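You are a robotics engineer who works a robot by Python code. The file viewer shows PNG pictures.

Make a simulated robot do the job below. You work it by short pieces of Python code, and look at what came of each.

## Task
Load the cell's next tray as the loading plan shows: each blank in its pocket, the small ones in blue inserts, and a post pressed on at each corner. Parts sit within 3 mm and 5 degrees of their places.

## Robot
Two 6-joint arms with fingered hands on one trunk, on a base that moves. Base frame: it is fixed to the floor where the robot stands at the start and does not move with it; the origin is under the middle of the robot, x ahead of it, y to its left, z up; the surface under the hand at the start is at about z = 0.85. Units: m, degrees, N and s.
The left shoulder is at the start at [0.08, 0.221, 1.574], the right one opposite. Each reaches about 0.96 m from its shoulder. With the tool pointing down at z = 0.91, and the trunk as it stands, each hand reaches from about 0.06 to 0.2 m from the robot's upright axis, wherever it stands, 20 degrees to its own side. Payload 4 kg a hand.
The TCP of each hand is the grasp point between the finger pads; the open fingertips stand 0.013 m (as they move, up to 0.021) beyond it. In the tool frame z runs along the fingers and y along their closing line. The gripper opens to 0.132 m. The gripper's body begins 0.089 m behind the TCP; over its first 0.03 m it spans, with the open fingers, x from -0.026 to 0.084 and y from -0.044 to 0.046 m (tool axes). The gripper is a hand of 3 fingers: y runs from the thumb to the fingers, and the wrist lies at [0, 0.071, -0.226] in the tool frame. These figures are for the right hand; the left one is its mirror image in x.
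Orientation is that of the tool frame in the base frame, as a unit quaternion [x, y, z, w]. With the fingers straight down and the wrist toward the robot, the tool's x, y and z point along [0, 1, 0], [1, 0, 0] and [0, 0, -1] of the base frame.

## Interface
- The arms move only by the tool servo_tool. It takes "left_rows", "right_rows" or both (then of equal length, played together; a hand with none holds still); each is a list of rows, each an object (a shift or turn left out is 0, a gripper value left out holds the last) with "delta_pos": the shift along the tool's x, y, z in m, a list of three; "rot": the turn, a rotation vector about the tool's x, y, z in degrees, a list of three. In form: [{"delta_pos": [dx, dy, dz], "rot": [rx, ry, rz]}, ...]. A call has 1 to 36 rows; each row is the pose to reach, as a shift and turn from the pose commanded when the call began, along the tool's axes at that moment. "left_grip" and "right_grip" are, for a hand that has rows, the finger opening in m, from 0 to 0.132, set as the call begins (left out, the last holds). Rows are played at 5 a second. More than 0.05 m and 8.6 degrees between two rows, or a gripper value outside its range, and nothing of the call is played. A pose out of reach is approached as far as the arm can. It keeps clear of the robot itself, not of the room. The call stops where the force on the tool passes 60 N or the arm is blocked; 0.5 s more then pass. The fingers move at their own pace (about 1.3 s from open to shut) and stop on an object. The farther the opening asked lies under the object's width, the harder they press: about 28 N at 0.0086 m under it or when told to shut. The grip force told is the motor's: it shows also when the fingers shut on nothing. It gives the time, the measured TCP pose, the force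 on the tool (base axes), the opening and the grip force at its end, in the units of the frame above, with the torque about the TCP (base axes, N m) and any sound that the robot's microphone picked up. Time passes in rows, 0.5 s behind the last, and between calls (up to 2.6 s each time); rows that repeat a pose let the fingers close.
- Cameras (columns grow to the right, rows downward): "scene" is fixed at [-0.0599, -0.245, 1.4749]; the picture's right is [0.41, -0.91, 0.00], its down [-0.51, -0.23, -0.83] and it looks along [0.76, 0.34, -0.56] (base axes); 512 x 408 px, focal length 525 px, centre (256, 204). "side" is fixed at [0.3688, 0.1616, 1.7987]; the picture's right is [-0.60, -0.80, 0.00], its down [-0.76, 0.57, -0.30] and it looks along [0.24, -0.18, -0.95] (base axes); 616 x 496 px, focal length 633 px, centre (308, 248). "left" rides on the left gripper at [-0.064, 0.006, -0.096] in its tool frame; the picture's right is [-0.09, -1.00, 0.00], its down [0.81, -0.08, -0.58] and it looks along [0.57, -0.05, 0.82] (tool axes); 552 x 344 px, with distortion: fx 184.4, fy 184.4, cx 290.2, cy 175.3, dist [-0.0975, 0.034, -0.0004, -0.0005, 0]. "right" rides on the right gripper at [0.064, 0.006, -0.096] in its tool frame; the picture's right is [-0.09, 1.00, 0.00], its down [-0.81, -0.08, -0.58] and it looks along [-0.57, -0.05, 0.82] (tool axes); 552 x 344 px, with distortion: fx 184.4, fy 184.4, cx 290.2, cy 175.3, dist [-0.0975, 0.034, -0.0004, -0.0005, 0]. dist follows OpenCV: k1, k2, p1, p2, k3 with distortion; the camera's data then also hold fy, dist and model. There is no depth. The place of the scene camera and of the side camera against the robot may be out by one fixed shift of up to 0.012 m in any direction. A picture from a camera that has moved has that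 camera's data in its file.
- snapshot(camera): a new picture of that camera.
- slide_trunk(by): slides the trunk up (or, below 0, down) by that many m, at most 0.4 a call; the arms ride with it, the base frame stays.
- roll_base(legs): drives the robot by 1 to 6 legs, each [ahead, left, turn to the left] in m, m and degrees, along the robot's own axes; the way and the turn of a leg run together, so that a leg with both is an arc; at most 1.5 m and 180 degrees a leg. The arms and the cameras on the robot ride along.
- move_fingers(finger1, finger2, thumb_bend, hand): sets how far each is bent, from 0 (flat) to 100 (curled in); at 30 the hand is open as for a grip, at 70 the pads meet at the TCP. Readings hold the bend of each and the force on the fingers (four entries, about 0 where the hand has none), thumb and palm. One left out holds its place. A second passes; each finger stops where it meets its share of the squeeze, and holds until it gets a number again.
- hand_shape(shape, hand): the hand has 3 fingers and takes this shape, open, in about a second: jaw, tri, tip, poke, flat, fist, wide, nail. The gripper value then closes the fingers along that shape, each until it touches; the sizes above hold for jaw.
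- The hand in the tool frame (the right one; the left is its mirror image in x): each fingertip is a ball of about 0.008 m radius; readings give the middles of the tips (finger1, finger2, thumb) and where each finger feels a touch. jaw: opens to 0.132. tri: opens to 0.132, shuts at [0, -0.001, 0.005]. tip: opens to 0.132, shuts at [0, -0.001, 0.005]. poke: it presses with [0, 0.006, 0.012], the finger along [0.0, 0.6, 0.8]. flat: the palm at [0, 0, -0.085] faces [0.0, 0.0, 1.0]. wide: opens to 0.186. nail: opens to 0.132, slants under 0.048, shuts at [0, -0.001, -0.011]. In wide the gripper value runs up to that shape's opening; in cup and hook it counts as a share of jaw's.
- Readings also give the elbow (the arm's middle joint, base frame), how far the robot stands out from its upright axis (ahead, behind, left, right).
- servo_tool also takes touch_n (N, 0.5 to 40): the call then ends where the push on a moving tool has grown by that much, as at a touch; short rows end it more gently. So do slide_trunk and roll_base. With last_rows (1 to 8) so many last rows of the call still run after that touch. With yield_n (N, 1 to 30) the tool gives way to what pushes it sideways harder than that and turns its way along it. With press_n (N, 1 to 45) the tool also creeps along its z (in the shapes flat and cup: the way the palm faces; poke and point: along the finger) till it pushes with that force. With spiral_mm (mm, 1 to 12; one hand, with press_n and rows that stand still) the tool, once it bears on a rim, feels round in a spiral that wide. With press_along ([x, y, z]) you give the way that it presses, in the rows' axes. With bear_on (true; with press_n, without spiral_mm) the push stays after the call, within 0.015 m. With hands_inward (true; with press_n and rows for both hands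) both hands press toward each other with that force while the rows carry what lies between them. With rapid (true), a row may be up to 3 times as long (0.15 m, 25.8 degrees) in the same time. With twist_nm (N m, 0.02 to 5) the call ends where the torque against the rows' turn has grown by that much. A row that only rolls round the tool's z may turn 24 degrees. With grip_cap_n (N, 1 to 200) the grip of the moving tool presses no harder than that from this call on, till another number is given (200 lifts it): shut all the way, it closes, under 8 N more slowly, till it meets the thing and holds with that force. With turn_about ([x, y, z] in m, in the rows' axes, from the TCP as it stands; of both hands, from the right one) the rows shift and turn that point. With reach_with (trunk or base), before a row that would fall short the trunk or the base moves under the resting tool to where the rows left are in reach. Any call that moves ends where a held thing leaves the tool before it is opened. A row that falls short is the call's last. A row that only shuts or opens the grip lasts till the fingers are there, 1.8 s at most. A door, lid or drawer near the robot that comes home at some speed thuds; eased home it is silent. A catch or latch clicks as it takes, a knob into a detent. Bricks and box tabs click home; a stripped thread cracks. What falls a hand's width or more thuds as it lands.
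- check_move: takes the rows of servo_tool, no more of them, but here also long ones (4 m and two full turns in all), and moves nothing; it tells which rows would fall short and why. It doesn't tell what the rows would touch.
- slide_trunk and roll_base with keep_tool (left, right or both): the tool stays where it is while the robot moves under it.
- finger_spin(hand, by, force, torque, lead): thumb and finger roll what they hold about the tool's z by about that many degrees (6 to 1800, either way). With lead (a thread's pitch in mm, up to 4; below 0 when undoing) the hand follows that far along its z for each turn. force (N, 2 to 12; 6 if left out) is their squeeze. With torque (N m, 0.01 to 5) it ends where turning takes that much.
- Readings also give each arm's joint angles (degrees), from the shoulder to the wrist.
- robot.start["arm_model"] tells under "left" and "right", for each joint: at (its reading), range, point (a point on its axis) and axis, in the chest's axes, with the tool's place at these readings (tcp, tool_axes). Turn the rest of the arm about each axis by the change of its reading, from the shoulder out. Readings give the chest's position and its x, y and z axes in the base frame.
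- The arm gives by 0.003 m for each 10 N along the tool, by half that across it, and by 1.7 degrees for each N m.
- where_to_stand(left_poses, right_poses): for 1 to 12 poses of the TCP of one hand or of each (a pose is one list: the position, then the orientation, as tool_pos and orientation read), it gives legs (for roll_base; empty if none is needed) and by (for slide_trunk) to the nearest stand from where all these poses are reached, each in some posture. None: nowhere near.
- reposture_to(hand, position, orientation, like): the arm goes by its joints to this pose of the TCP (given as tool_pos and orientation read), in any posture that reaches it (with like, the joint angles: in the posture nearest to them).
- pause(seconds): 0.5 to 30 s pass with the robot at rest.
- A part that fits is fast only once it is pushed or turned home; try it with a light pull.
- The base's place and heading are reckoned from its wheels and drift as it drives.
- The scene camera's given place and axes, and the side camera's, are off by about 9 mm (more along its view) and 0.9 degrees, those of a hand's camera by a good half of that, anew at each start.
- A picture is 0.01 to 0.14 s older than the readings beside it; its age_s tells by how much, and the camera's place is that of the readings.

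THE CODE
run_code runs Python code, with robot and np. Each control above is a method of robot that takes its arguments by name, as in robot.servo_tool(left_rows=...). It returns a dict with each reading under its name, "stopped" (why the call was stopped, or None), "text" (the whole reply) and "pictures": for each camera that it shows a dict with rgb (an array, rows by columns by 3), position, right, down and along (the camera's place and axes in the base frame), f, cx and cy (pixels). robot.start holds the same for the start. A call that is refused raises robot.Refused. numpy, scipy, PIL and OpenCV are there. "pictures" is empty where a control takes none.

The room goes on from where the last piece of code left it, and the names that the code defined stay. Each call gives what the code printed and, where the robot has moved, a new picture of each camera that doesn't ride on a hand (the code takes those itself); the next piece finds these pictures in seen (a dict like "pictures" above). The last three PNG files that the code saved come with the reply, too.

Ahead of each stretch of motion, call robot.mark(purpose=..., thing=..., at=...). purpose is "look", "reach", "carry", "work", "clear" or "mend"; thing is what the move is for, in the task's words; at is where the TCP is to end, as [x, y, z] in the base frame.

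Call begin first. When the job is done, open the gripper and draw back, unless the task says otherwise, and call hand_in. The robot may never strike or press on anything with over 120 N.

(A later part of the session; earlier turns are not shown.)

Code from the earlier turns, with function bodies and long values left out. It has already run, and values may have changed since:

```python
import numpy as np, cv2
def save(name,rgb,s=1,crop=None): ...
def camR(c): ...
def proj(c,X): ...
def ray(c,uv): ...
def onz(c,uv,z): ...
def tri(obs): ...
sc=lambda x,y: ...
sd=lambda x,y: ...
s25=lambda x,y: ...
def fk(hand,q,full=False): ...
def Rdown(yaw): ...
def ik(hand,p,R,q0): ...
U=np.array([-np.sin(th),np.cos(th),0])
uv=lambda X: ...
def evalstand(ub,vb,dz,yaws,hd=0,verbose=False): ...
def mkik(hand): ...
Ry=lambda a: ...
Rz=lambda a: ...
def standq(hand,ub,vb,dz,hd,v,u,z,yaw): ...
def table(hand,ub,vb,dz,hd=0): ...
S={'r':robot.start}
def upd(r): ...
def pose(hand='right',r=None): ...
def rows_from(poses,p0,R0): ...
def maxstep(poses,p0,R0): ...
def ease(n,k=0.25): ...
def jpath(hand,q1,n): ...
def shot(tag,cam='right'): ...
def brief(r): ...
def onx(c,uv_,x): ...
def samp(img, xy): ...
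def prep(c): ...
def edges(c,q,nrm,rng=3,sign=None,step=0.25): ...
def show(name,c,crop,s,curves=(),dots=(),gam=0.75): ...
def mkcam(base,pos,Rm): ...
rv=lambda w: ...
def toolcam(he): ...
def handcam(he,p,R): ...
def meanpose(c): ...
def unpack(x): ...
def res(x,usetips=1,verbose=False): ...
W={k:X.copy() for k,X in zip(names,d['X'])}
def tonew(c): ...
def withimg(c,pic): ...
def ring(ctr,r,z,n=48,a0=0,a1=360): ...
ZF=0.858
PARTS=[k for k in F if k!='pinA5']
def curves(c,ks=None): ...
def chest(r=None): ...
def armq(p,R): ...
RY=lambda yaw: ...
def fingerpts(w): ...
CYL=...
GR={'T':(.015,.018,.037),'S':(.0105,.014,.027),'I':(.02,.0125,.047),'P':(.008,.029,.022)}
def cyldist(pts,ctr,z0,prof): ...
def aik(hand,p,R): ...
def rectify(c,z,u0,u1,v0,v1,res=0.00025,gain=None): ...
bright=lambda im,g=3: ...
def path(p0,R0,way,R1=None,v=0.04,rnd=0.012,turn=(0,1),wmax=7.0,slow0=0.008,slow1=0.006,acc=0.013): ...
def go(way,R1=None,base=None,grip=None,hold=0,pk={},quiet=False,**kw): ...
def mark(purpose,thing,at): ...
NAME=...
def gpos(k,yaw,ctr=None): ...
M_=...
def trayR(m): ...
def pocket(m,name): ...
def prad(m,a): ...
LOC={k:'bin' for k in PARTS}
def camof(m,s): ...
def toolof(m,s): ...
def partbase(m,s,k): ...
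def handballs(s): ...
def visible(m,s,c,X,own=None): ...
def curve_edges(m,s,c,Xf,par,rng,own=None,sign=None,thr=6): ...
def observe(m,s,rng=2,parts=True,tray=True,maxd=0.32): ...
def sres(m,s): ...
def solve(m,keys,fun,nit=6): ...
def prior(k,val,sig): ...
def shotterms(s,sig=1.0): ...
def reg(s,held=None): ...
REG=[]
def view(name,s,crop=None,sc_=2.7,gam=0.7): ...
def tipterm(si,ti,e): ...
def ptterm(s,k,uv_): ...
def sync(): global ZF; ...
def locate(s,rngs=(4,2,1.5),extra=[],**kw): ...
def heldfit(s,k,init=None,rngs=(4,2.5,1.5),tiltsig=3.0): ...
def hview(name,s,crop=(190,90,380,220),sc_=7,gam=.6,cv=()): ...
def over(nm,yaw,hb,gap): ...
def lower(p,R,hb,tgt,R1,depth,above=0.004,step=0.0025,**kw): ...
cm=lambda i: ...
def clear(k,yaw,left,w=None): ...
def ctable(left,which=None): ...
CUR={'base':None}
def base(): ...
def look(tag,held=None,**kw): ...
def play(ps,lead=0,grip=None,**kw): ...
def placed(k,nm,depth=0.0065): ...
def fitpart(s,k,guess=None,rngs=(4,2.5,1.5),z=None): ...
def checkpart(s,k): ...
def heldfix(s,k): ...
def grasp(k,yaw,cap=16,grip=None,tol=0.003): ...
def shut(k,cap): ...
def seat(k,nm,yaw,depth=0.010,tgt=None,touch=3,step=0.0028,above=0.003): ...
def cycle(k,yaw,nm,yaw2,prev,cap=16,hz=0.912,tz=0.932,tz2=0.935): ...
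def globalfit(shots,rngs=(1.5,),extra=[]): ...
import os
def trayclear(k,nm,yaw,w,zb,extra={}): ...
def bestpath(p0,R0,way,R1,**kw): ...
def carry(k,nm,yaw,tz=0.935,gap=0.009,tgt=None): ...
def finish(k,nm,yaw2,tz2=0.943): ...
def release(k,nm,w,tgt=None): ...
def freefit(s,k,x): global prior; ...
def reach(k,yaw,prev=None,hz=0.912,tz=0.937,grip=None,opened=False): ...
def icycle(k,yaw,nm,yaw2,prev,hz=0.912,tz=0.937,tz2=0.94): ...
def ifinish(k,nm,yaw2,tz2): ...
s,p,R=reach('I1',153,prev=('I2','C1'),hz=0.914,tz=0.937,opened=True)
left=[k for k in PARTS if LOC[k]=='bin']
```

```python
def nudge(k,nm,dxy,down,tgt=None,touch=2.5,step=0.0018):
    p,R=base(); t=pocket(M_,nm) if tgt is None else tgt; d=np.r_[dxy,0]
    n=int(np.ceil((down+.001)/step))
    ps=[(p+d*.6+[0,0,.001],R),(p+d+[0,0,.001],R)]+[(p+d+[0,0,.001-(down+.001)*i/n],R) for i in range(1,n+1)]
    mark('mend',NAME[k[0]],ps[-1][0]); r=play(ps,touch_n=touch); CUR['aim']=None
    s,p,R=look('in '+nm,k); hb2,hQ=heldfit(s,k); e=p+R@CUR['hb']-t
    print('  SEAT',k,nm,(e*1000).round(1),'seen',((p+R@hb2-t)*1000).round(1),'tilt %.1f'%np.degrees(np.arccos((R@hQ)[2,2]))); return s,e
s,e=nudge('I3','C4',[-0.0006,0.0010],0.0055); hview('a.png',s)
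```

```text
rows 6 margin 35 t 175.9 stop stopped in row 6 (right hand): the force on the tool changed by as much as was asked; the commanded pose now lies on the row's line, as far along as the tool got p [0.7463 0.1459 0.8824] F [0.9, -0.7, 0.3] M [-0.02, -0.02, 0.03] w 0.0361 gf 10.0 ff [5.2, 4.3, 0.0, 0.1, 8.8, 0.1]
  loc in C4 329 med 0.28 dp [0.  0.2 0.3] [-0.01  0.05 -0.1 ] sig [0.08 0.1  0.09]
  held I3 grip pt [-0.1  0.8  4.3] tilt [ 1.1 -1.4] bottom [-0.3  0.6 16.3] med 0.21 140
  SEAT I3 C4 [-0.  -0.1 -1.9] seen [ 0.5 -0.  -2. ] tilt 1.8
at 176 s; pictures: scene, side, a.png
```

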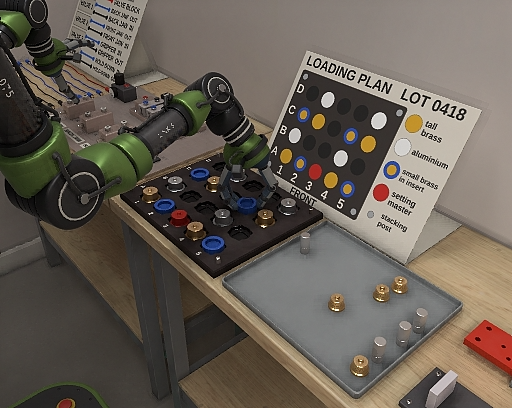

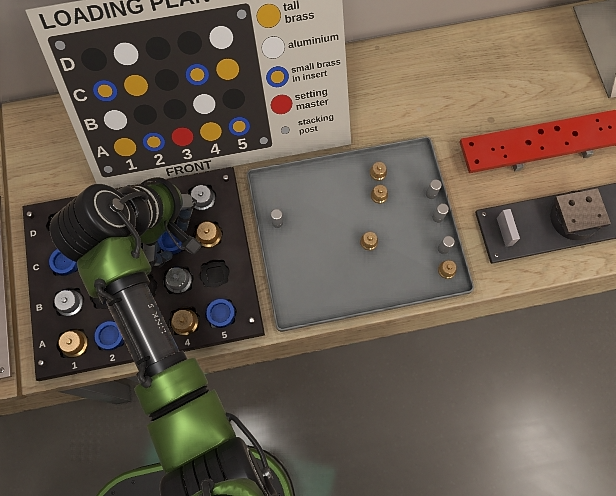

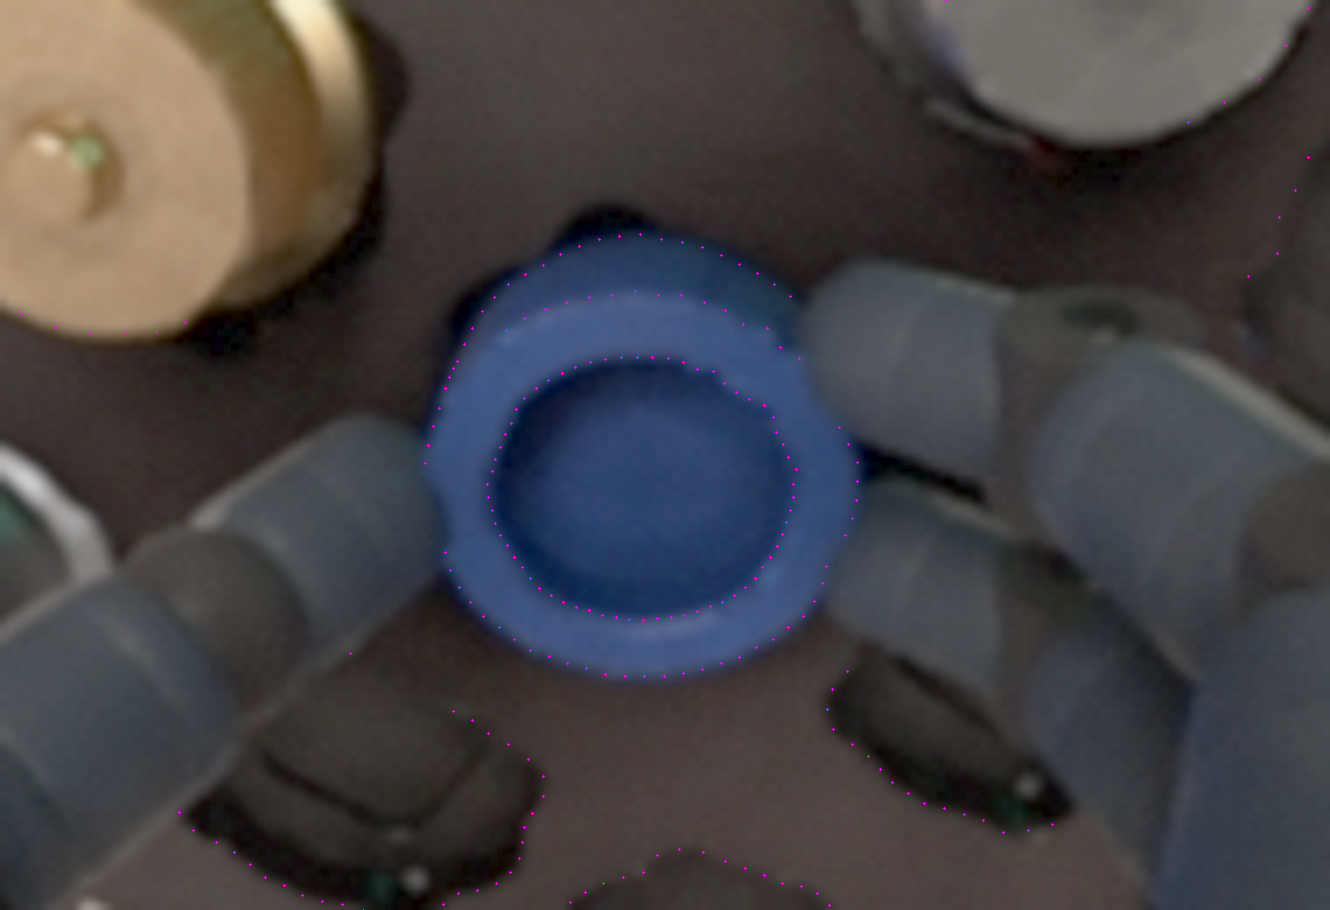

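```python
s=release('I3','C4',0.044); hview('a.png',s)
GR['S']=(.0105,.0142,.025)
left=[k for k in PARTS if LOC[k]=='bin']
ctable(left,['S1','S2','S3','S4'])
print(['%d:%.1f/%s/%.0f'%(y,*clear('S4',y,left,.023)) for y in range(44,130,6)])
for nm in ['C1','A2','C4','A5']: print(nm,[trayclear('S1',nm,y,.025,0.001,{'I3':'C4'}) for y in range(110,171,10)])
# depth of the insert's recess, from an oblique picture
s=REG[7]; c=camof(M_,s); b=np.r_[M_['I2'],ZF]
show('b.png',s,(235,180,300,235),18,[proj(c,ring(b,.0145,ZF+z,40,-70,60)) for z in(.0146,.010,.008,.006)],gam=.5)
```

```text
t 176.8 stop None p [0.7462 0.146  0.8826] F [-0.5, 0.3, 0.6] M [0.01, 0.0, 0.0] w 0.0432 gf 0.1 ff [0.2, 0.0, 0.0, 0.0, 0.1, 0.0]
  loc let go C4 332 med 0.28 dp [-0.1  0.1  0.2] [-0.03  0.06 -0.08] sig [0.09 0.1  0.09]
  held I3 grip pt [0.4 0.6 9.8] tilt [-0.1 -1.4] bottom [ 0.1  0.6 21.8] med 0.19 143
  RESTS [-0.1 -0.2 -7.3] tilt 1.5
           40       50       60       70       80       90      100      110      120      130      140      150      160
S1          .    10/wa    12/wa    14/wa    13/S2    10/S2     7/S2     4/S2    -0/S2    -4/S2    -5/S2        .        .
S2       0/S1     4/S1     8/S1    11/S1    14/S1    18/S1    18/S1    15/S1    11/S1     6/S1     1/S1        .        .
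S3          .        .    49/S2    46/P4    47/P4    49/P3    48/P3    42/S2    36/S2    30/S2    26/S2        .        .
S4      -4/P4     0/P4     0/wa    -1/wa    -1/wa    -2/wa    -1/wa    -1/wa     0/wa        .        .    -3/P4    -9/P4
['44:-2.1/P4/9', '50:0.3/P4/12', '56:1.6/wall/16', '62:0.6/wall/19', '68:-0.1/wall/23', '74:-0.6/wall/26', '80:-0.9/wall/29', '86:-1.1/wall/31', '92:-1.1/wall/30', '98:-1.0/wall/29', '104:-0.7/wall/28', '110:-0.3/wall/22', '116:0.4/wall/15', '122:1.2/wall/8', '128:2.3/wall/1']
C1 ['110:7/C2/8', '120:10/C2/14', '130:15/C2/19', '140:14/B1/25', '150:11/B1/30', '160:10/B1/36', '170:11/B1/34']
A2 ['110:5/A1/-0', '120:5/A1/5', '130:7/A1/12', '140:10/A1/17', '150:14/A1/15', '160:17/A1/13', '170:21/A1/12']
C4 ['110:7/C5/15', '120:10/C5/21', '130:15/C5/26', '140:14/B4/29', '150:11/B4/27', '160:10/B4/25', '170:11/B4/14']
A5 ['110:5/A4/11', '120:5/A4/9', '130:7/A4/8', '140:10/A4/6', '150:14/A4/5', '160:17/A4/4', '170:21/A4/3']
at 177 s; pictures: scene, side, a.png, b.png
```

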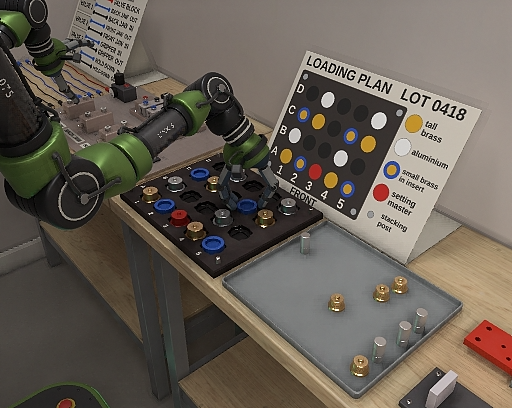

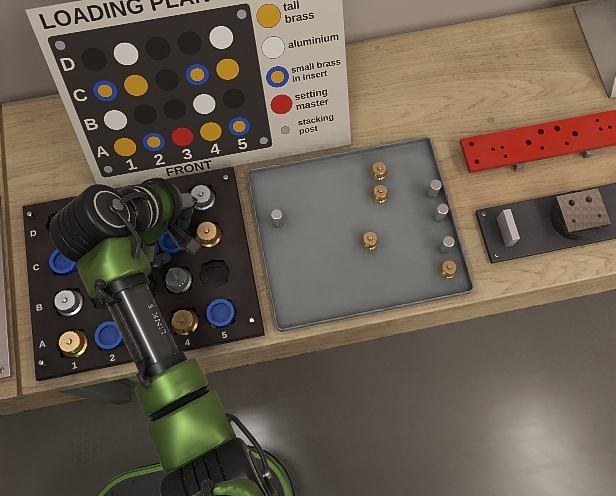

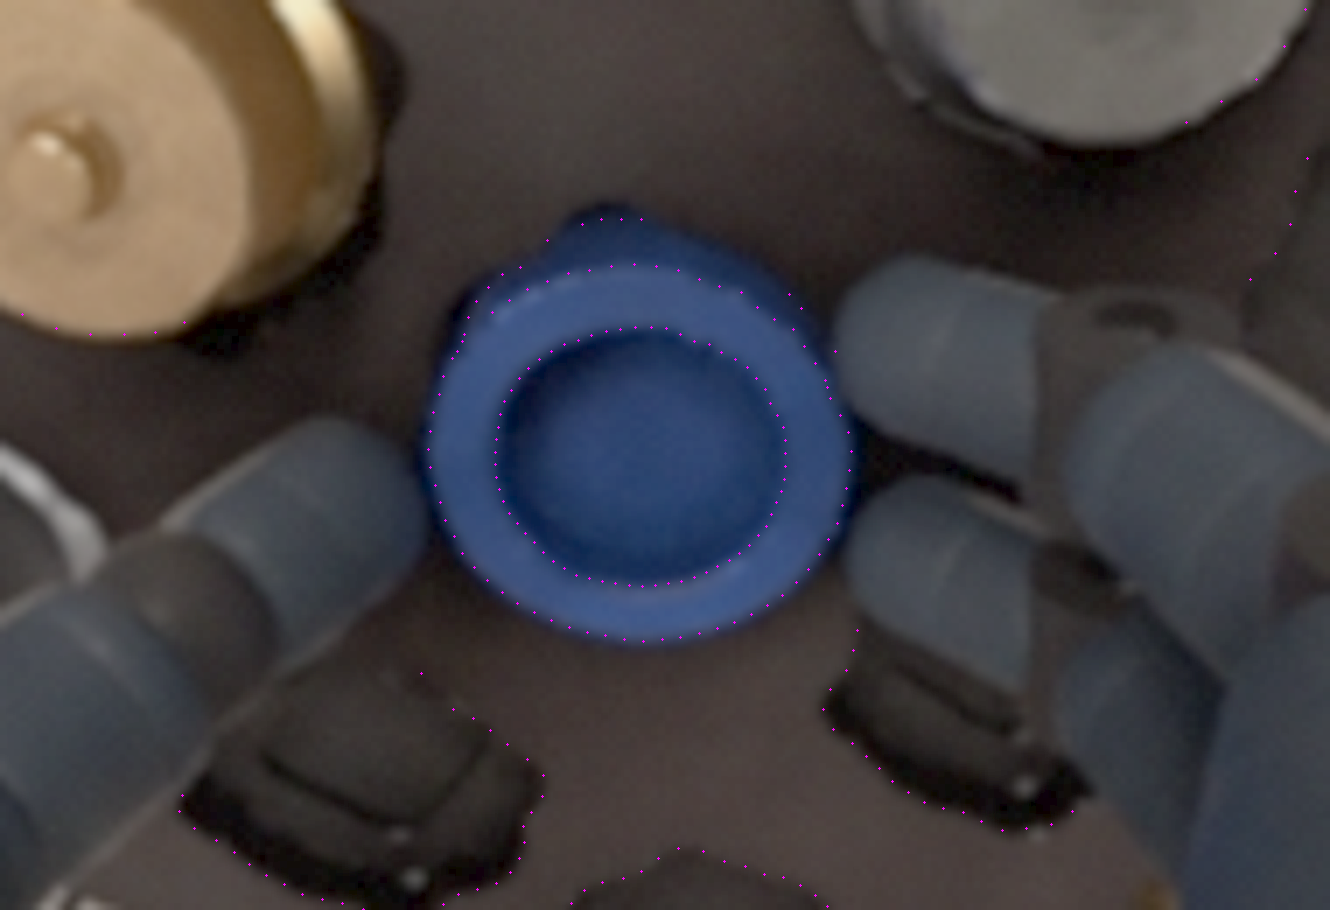

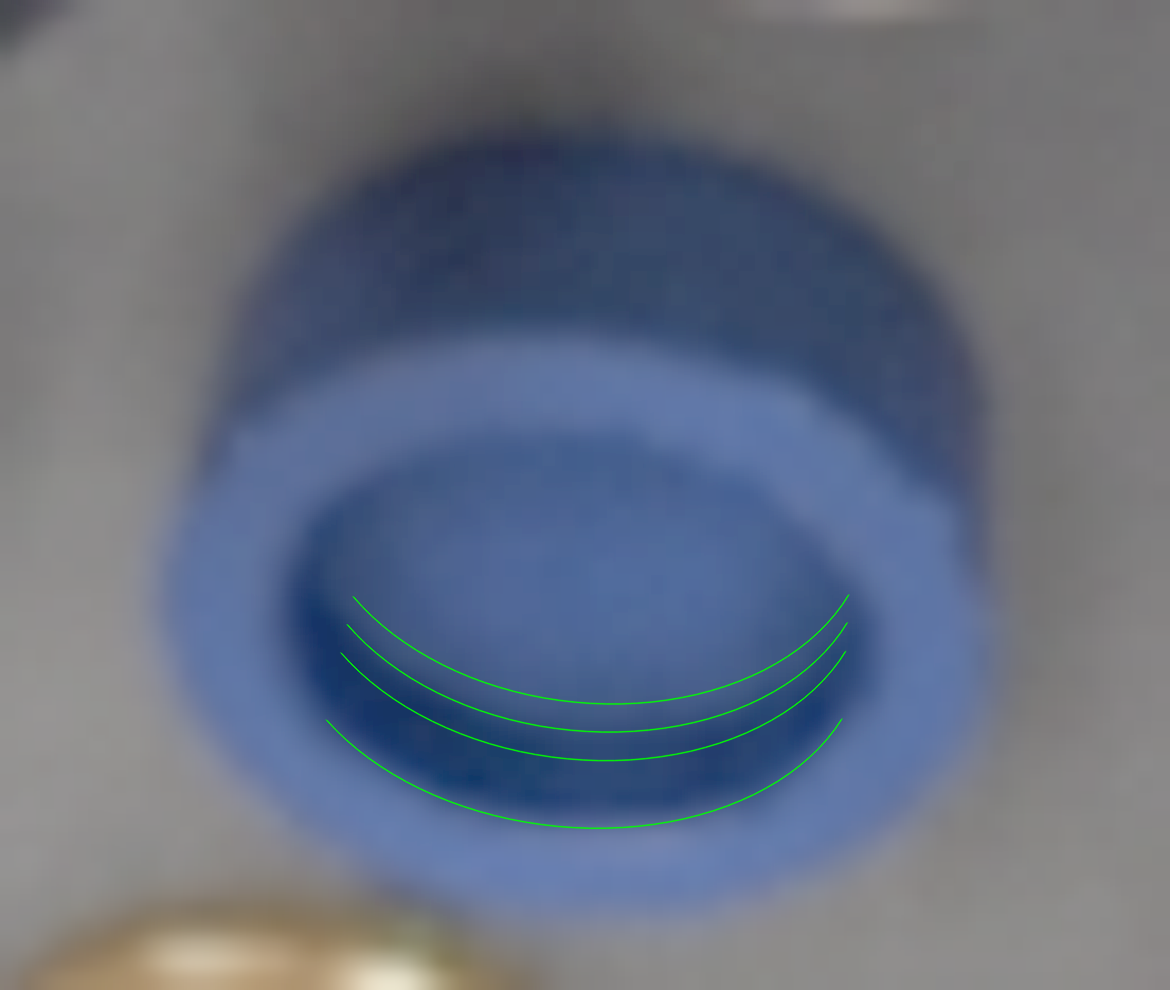

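```python
INS={'A2':'I4','C1':'I2','A5':'I1','C4':'I3'}
def fitins(s,nm):
    k=INS[nm]; key=k+'@'; old=M_[key].copy(); keep=s['obs']
    for rng in(2,1.5):
        observe(M_,s,rng,tray=False); s['obs']=[o for o in s['obs'] if o[1]==k]
        solve(M_,[key],[({key},lambda m:sres(m,s),0.5,1.0),prior(key,old,[.0006,.0006,.0004])],6)
    r_=sres(M_,s); print('  insert',nm,((M_[key]-pocket(M_,nm))*1000).round(1),len(r_),'med %.2f'%np.median(np.abs(r_))); s['obs']=keep+s['obs']
    return M_[key]+[0,0,0.015]
def sover(k,nm,yaw2,tz2):
    t=M_[INS[nm]+'@']+[0,0,.015]
    s,p,R=carry(k,nm,yaw2,tz=tz2,gap=0.008,tgt=t); t=fitins(s,nm); CUR['t']=t
    print('  bottom - insert',((p+R@CUR['hb']-t)*1000).round(1)); hview('a.png',s)
    tilt=np.degrees(np.arccos((R@s['hQ'])[2,2])); assert tilt<6.5 and abs(s['hb'][2]-CUR['rel'][2])<0.0035,'tilted or slipped'
s,p,R=reach('S3',120,prev=('I3','C4'),hz=0.908,tz=0.935,opened=True); checkpart(s,'S3')
for nm,o in {'A2':(-.1,.3,-7),'C1':(.4,0,-7),'A5':(.8,.4,-7.2),'C4':(-.1,-.2,-7.1)}.items(): M_[INS[nm]+'@']=pocket(M_,nm)+np.array(o)/1000
s2=grasp('S3',120,12,grip=0.025); hview('b.png',s2)
```

```text
rows 12 margin 23 t 179.8 stop None p [ 0.5602 -0.1046  0.9064] F [0.5, 1.6, 0.4] M [-0.01, 0.01, -0.02] w 0.0432 gf 0.1 ff [0.0, 0.0, 0.1, 0.0, 0.0, 0.1]
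  loc hover S3 251 med 0.19 dp [0.3 0.8 0.5] [-0.02 -0.01 -0.03] sig [0.11 0.16 0.13]
  arrival error [-2.2 -0.6 -1. ] [-0.02  0.18  0.  ]
  fit S3 moved [-0.1 -0. ] 48 med 0.16
rows 4 margin 30 t 181.1 stop None p [ 0.5637 -0.1017  0.876 ] F [0.4, 0.8, -0.2] M [0.01, -0.01, 0.01] w 0.0256 gf 0.2 ff [0.0, 0.0, 0.0, 0.0, 0.0, 0.0]
  loc at S3 194 med 0.28 dp [-0.2 -0.6 -0.9] [ 0.01  0.02 -0.09] sig [0.08 0.14 0.09]
  arrival error [1.  1.2 0.6] [-0.07  0.2  -0.02]
  fit S3 moved [-0.  0.] 40 med 0.14
  part in tool [ 1.   0.3 19.8]
t 182.4 stop None p [ 0.5636 -0.1017  0.8757] F [-0.2, -0.1, 0.8] M [-0.02, -0.01, -0.01] w 0.0157 gf 8.4 ff [3.5, 1.9, 0.0, 0.0, 5.1, 0.1]
  tips [ 12.   14.    5.9 -12.2  13.7   4.8   0.  -17.2   2.9]
  held S3 grip pt [0.6 0.5 5.2] tilt [0.9 1.3] bottom [ 0.9  0.3 19.4] med 0.19 78
at 182 s; pictures: scene, side, b.png
```

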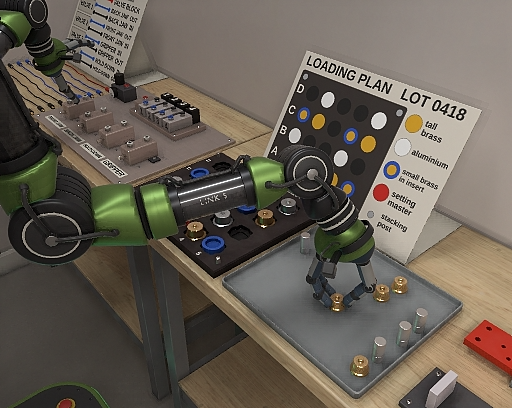

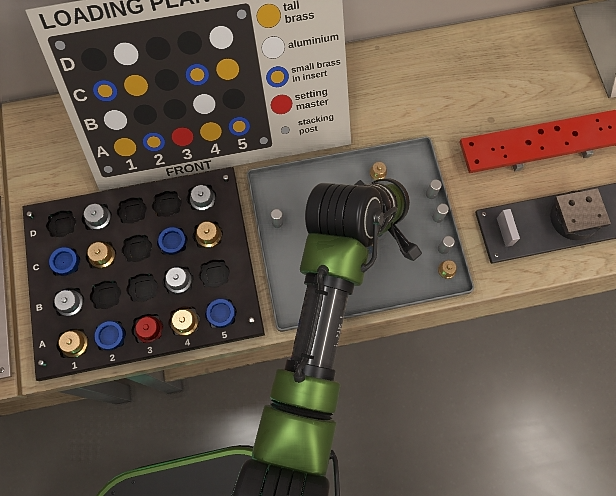

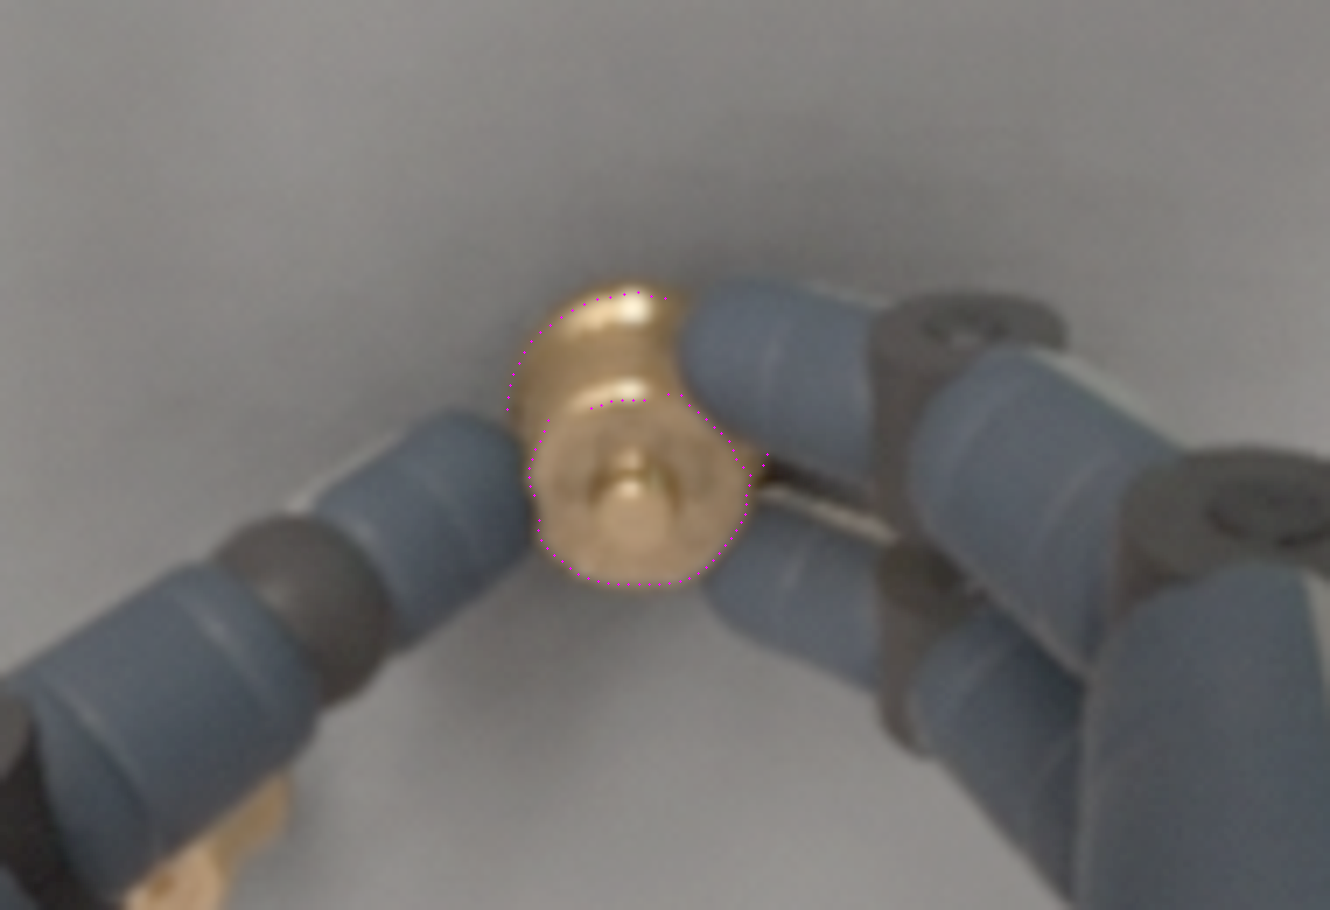

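```python
sover('S3','C1',134,0.94); view('b.png',CUR['s'],gam=.55)
```

```text
rows 17 margin 21 t 186.5 stop None p [0.8185 0.2971 0.9053] F [-0.8, -0.6, -1.3] M [-0.02, 0.0, 0.01] w 0.0151 gf 12.2 ff [6.3, 4.5, 0.0, 0.0, 9.7, 0.0]
  loc over C1 301 med 0.27 dp [-0.5  0.   0.4] [-0.05 -0.04  0.11] sig [0.13 0.11 0.16]
  arrival error [ 0.3 -1.2  2.7] [ 0.22 -0.27 -0.29]
  held S3 grip pt [1.4 0.3 3.8] tilt [-0.1  0.7] bottom [ 1.6  0.3 18. ] med 0.35 76
  hb [ 1.   0.2 19.2] bottom - target [ 0.5 -1.3 10.7]
  insert C1 [ 0.1  0.  -7. ] 21 med 0.21
  bottom - insert [ 0.7 -1.3 10.7]
at 187 s; pictures: scene, side, a.png, b.png
```

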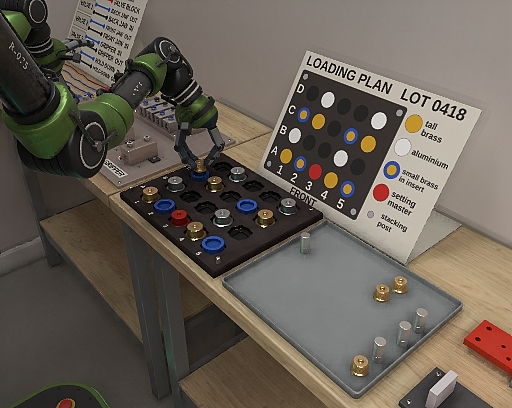

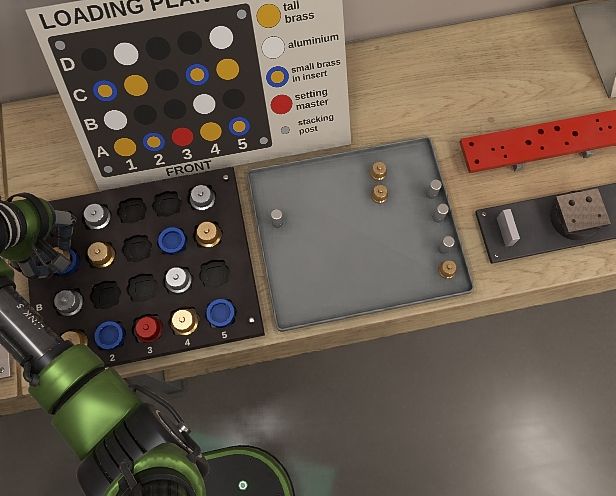

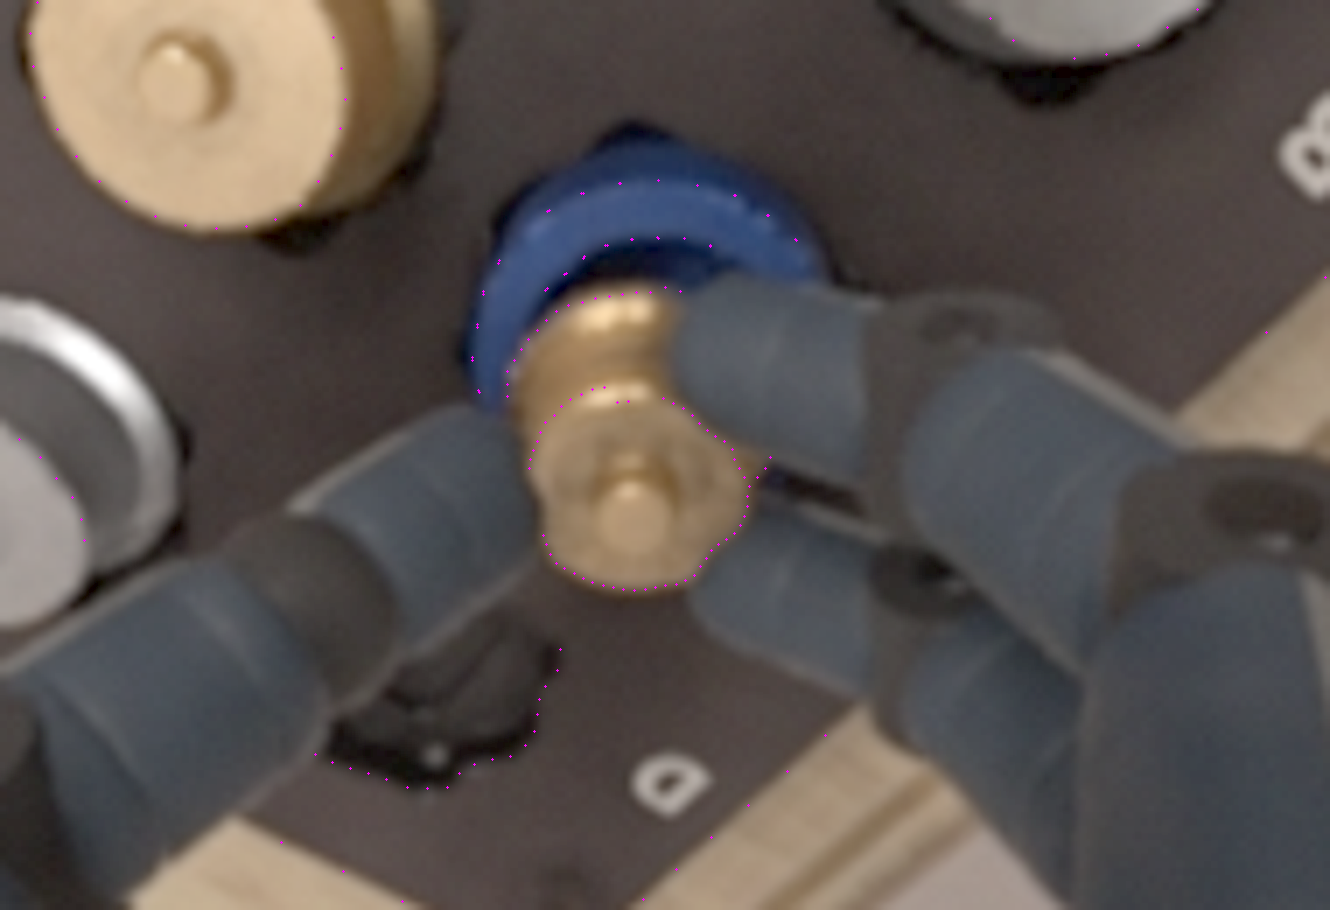

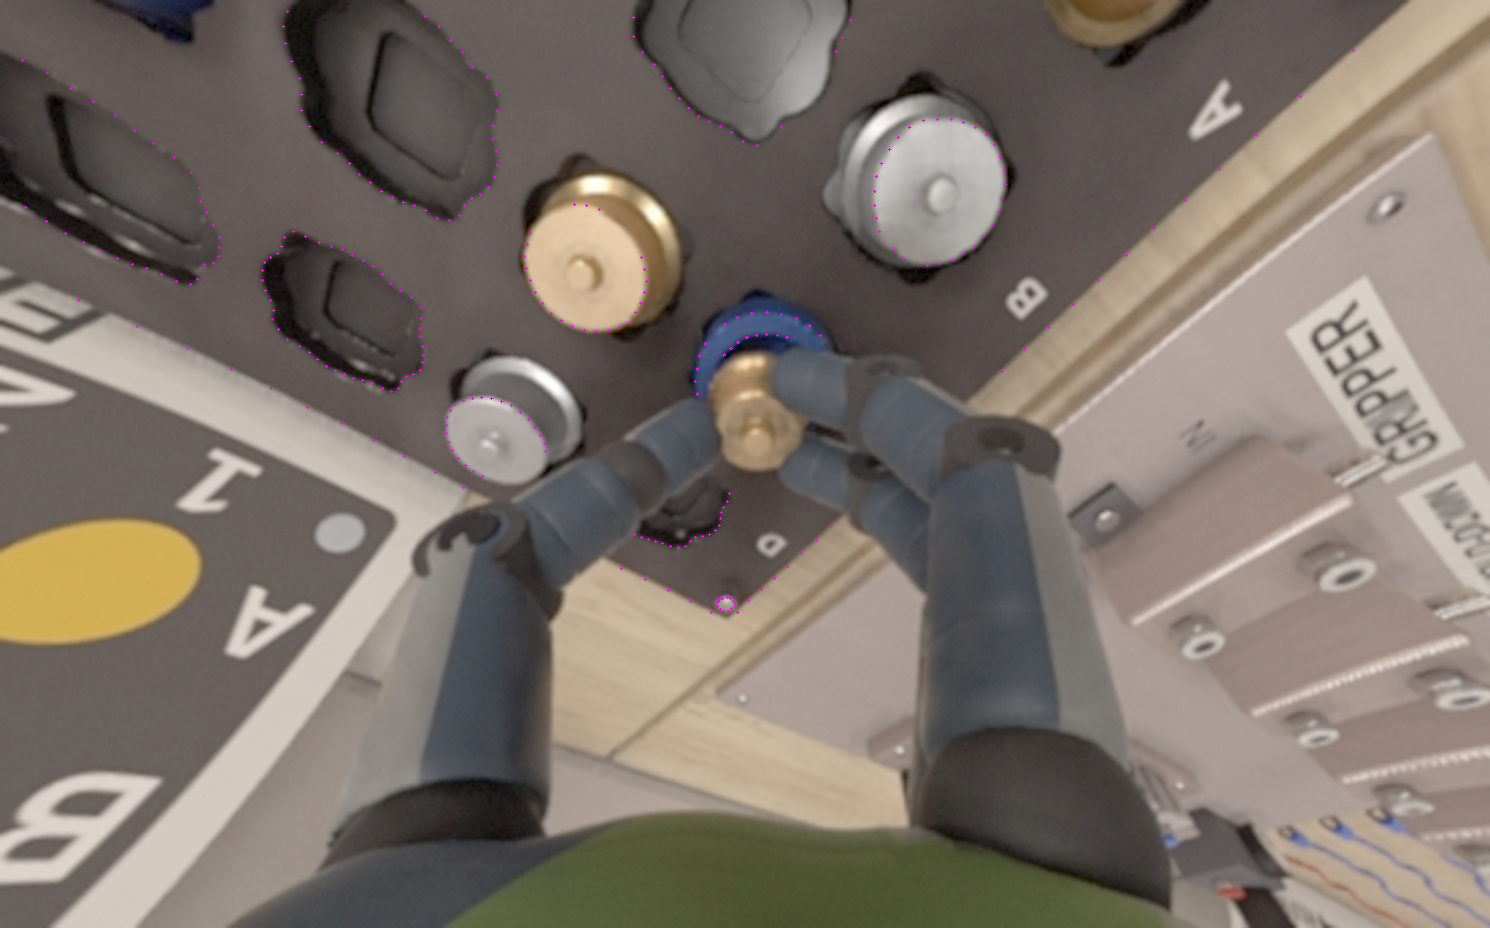

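```python
s,e=seat('S3','C1',134,depth=0.009,tgt=CUR['t'],step=0.0024,touch=2.5); hview('a.png',s); print(S['r']['right_fingertips'],S['r']['right_touch'])
```

```text
t 188.8 stop stopped in row 8 (right hand): the force on the tool changed by as much as was asked; the commanded pose now lies on the row's line, as far along as the tool got p [0.8202 0.3005 0.8901] F [-0.5, 0.3, 1.0] M [-0.02, 0.0, -0.01] w 0.0151 gf 12.3 ff [7.6, 4.6, 0.1, 0.0, 9.9, 0.0]
  loc in C1 262 med 0.29 dp [-0.4 -0.6 -0.1] [ 0.04 -0.05  0.1 ] sig [0.1  0.1  0.14]
  held S3 grip pt [ 0.8 -0.   4.8] tilt [3.2 0.3] bottom [ 0.8 -0.8 19. ] med 0.28 71
  SEAT S3 C1 [ 1.2  0.3 -5.2] seen [ 1.7 -0.7 -4.9] tilt 3.0
[[0.0127, 0.0129, 0.0042], [-0.0122, 0.0112, 0.0038], [-0.0002, -0.0157, 0.0032]] [[0.0084, 0.0088, 0.0065], [-0.0072, 0.0082, 0.0039], [0.0, -0.0102, 0.0042]]
at 189 s; pictures: scene, side, a.png
```

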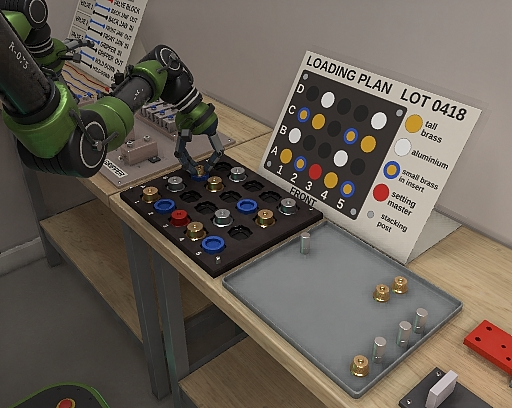

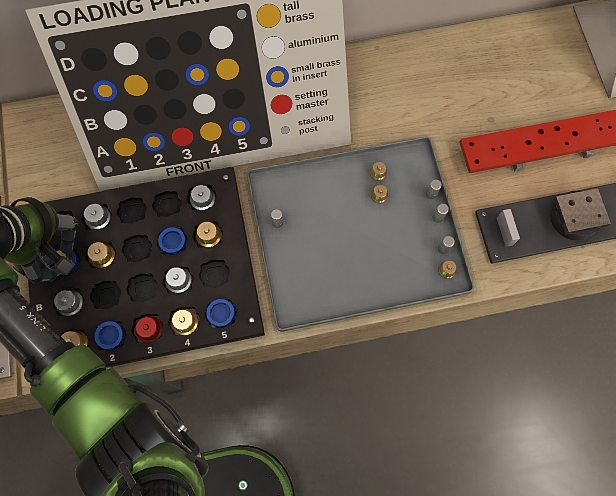

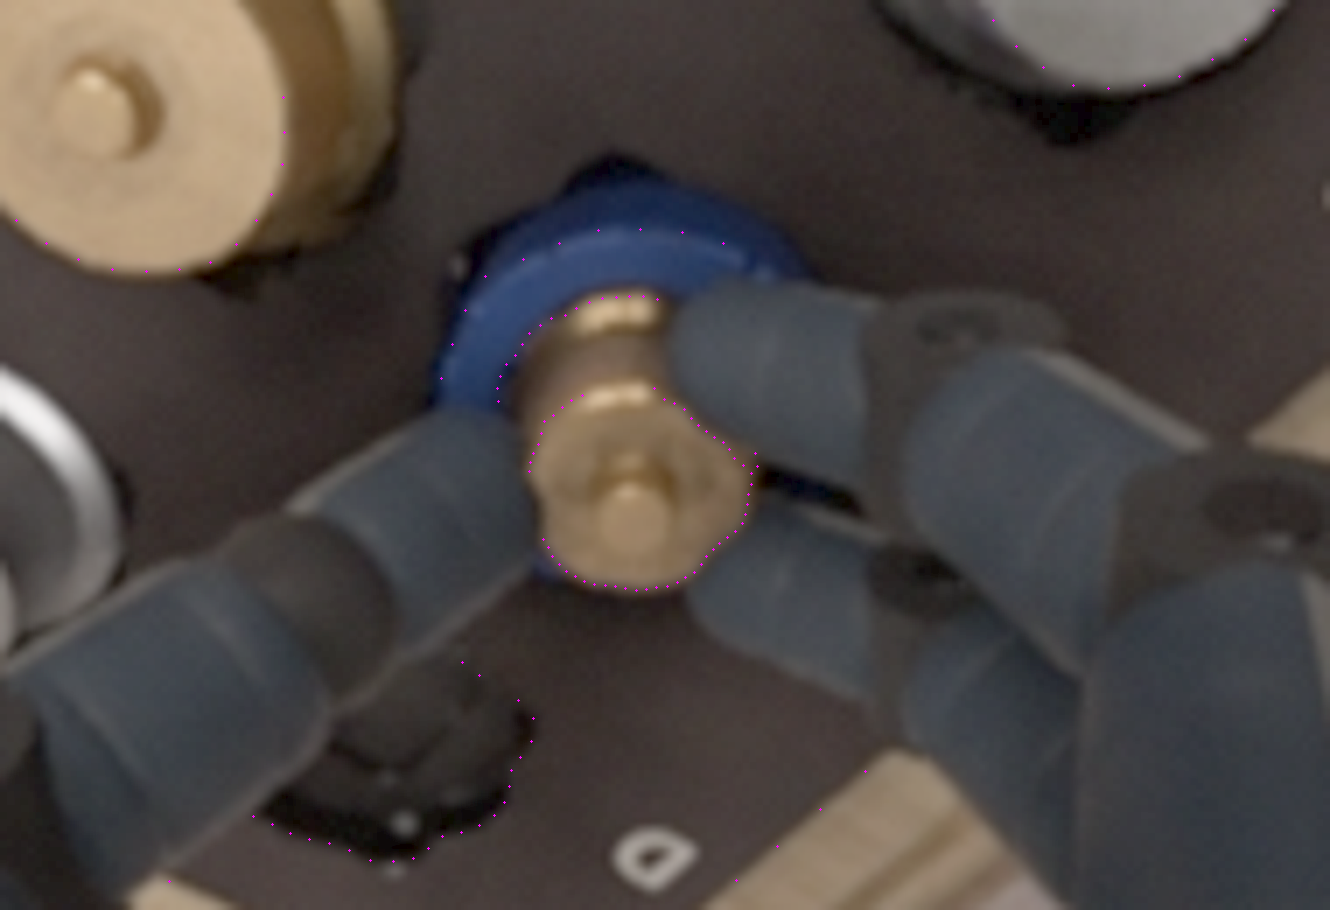

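```python
def splaced(k,nm): LOC[k]=nm; M_[k+'@']=M_[INS[nm]+'@']+[0,0,.0085]
def scycle(k,yaw,nm,yaw2,prev,hz=0.905,tz=0.938,tz2=0.942):
    p0,R0=base(); g=gpos(k,yaw)
    ps=bestpath(p0,R0,[np.r_[p0[:2],tz],np.r_[g[:2],tz],np.r_[g[:2],hz]],RY(yaw),rnd=0.010)
    mark('reach',NAME[k[0]],g); r=play(ps); splaced(*prev); assert not r['stopped']
    s,p,R=look('hover '+k); checkpart(s,k)
    grasp(k,yaw,12); sover(k,nm,yaw2,tz2)
    s,e=seat(k,nm,yaw2,depth=0.009,tgt=CUR['t'],step=0.0024,touch=2.5); hview('a.png',s)
    assert e[2]<-0.003,'not in'
s=release('S3','C1',0.025,tgt=CUR['t']); hview('b.png',s)
```

```text
t 190.0 stop None p [0.8183 0.2995 0.8911] F [0.4, 0.5, 0.4] M [-0.01, 0.01, -0.02] w 0.022 gf 0.0 ff [0.4, 0.1, 0.0, 0.0, 0.2, 0.0]
  loc let go C1 268 med 0.31 dp [-0.8  0.1 -0.5] [ 0.06 -0.05  0.14] sig [0.1  0.1  0.14]
  held S3 grip pt [ 0.6 -0.3  4.6] tilt [-0.4  0.5] bottom [ 0.7 -0.2 18.8] med 0.19 81
  RESTS [ 0.6  0.3 -4.7] tilt 0.6
at 190 s; pictures: scene, side, b.png
```

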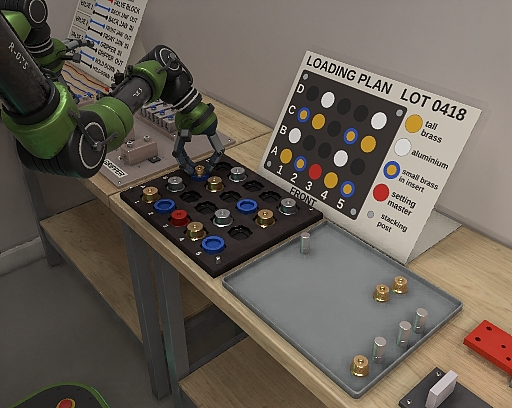

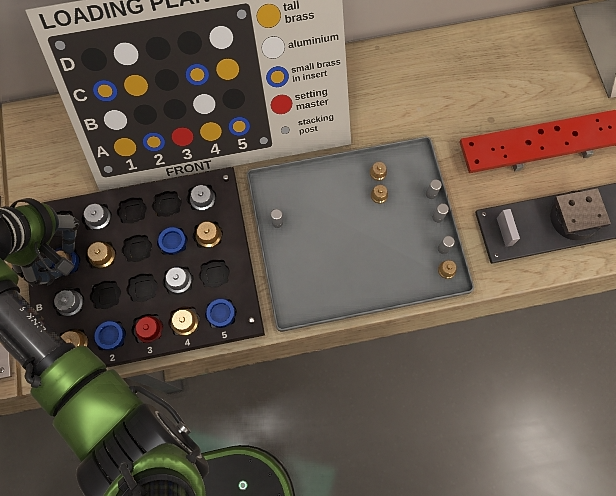

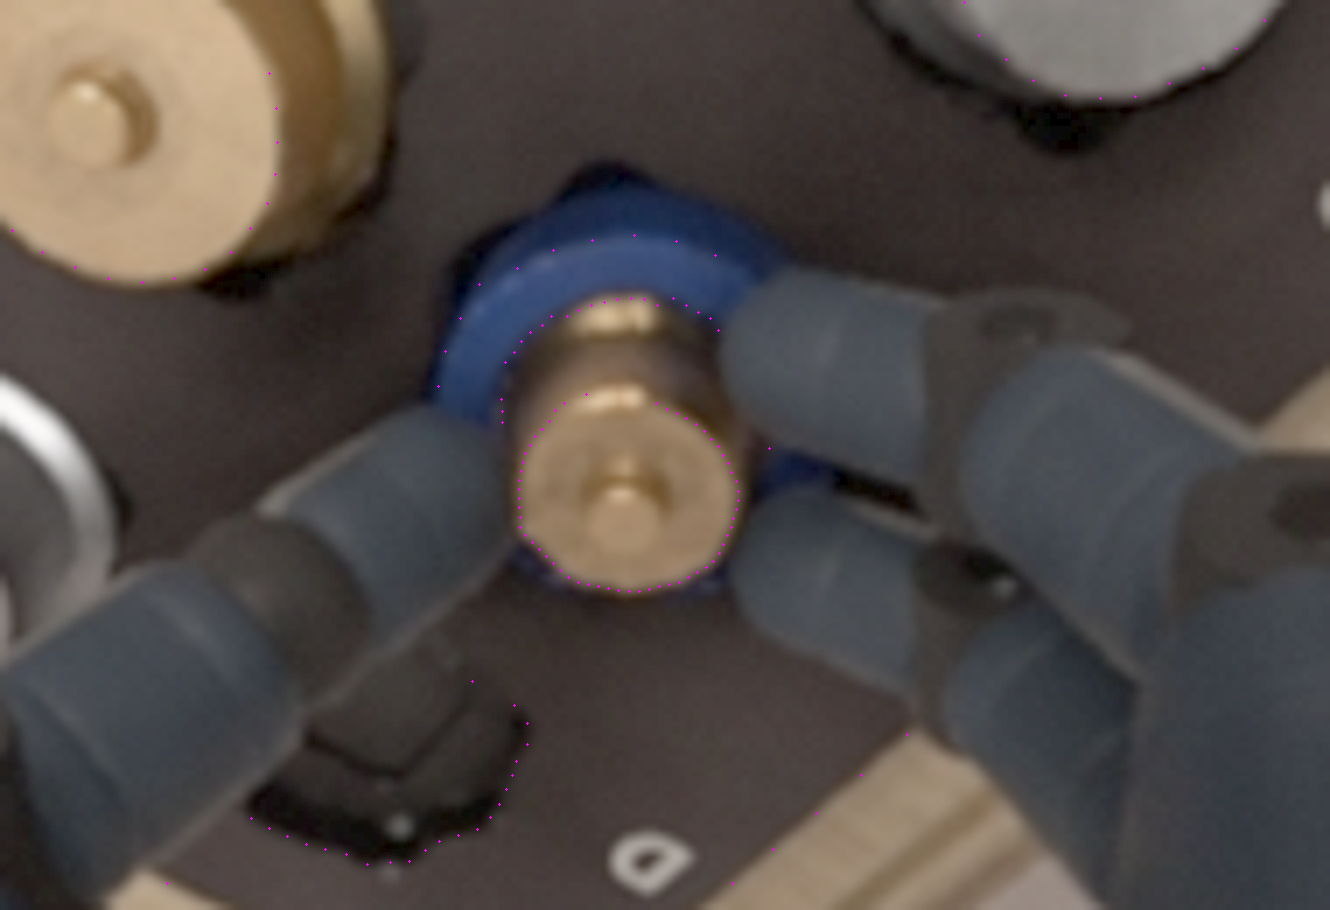

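```python
def splaced(k,nm): LOC[k]=nm; M_[k+'@']=M_[INS[nm]+'@']+[0,0,.0093]
scycle('S2',108,'A2',142,('S3','C1'))
s=release('S2','A2',0.026,tgt=CUR['t']); hview('b.png',s); view('c.png',REG[-3],gam=.55); os.remove('a.png')
```

```text
rows 17 margin 23 t 194.0 stop None p [ 0.615  -0.1668  0.9065] F [0.0, 1.2, -0.4] M [-0.02, 0.0, 0.03] w 0.0262 gf 0.1 ff [0.0, 0.1, 0.0, 0.0, 0.1, 0.0]
  loc hover S2 170 med 0.31 dp [-0.5  0.4 -0.1] [-0.05 -0.01 -0.  ] sig [0.12 0.16 0.2 ]
  arrival error [-0.2  0.   2. ] [-0.33  0.21 -0.19]
  fit S2 moved [-0.  -0.2] 36 med 0.23
rows 4 margin 44 t 195.2 stop None p [ 0.6148 -0.1672  0.8759] F [0.3, -0.1, 0.3] M [-0.02, 0.0, 0.01] w 0.0262 gf 0.1 ff [0.0, 0.0, 0.0, 0.0, 0.1, 0.0]
  loc at S2 173 med 0.30 dp [-0.5  0.7  0.3] [-0.04 -0.07 -0.01] sig [0.11 0.13 0.15]
  arrival error [ 0.1 -1.1  0.4] [ 0.04 -0.    0.16]
  fit S2 moved [0.1 0. ] 42 med 0.23
  part in tool [ 0.2  2.5 19.6]
t 196.6 stop None p [ 0.6148 -0.1672  0.8757] F [-0.2, -0.1, 0.2] M [0.02, 0.0, -0.01] w 0.0159 gf 11.3 ff [4.6, 5.1, 0.0, 0.0, 9.8, 0.0]
  tips [ 11.6  15.    4.5 -12.1  15.5   5.8  -0.6 -14.9   3.2]
  held S2 grip pt [-0.1  2.3  5. ] tilt [1.2 2.1] bottom [ 0.5  2.  19.2] med 0.25 73
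rows 17 margin 13 t 200.6 stop None p [0.6775 0.303  0.9036] F [-0.1, -0.1, -0.7] M [0.01, -0.01, -0.04] w 0.017 gf 11.9 ff [5.4, 5.6, 0.0, 0.1, 9.8, 0.1]
  loc over A2 453 med 0.30 dp [ 1.  -0.4 -0.1] [-0.04  0.04 -0.06] sig [0.14 0.14 0.18]
  arrival error [ 1.4  0.6 -0.1] [ 0.13  0.08 -0.23]
  held S2 grip pt [0.4 1.8 3.8] tilt [0.3 0.1] bottom [ 0.5  1.7 18. ] med 0.34 78
  hb [ 0.   1.6 19. ] bottom - target [1.9 0.5 7.9]
  insert A2 [-0.4  0.1 -7. ] 21 med 0.12
  bottom - insert [2.2 0.7 7.9]
t 202.9 stop stopped in row 8 (right hand): the force on the tool changed by as much as was asked; the commanded pose now lies on the row's line, as far along as the tool got p [0.6789 0.3024 0.8897] F [-1.0, -0.5, -0.6] M [-0.02, 0.02, 0.02] w 0.0175 gf 12.0 ff [5.4, 6.5, 0.0, 0.0, 10.4, 0.0]
  loc in A2 426 med 0.30 dp [-0.1  0.1 -0.3] [ 0.05  0.02 -0.01] sig [0.14 0.13 0.16]
  held S2 grip pt [0.6 1.5 3.9] tilt [ 4.9 -2.3] bottom [-0.   0.3 18. ] med 0.35 74
  SEAT S2 A2 [ 0.6  0.3 -5.8] seen [ 1.2 -0.9 -4.8] tilt 5.3
t 204.5 stop None p [0.6774 0.3024 0.8904] F [-0.5, -0.8, 1.1] M [0.0, 0.0, -0.03] w 0.0269 gf 0.1 ff [0.6, 0.4, 0.0, 0.0, 0.0, 0.1]
  loc let go A2 453 med 0.30 dp [-0.1 -0.4 -0.1] [ 0.05  0.02 -0.07] sig [0.14 0.12 0.15]
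  held S2 grip pt [1.9 1.5 2.9] tilt [ 5.1 -3.4] bottom [ 1.   0.3 17. ] med 0.28 86
  RESTS [ 0.  -0.7 -3.4] tilt 6.0
at 204 s; pictures: scene, side, b.png, c.png
```

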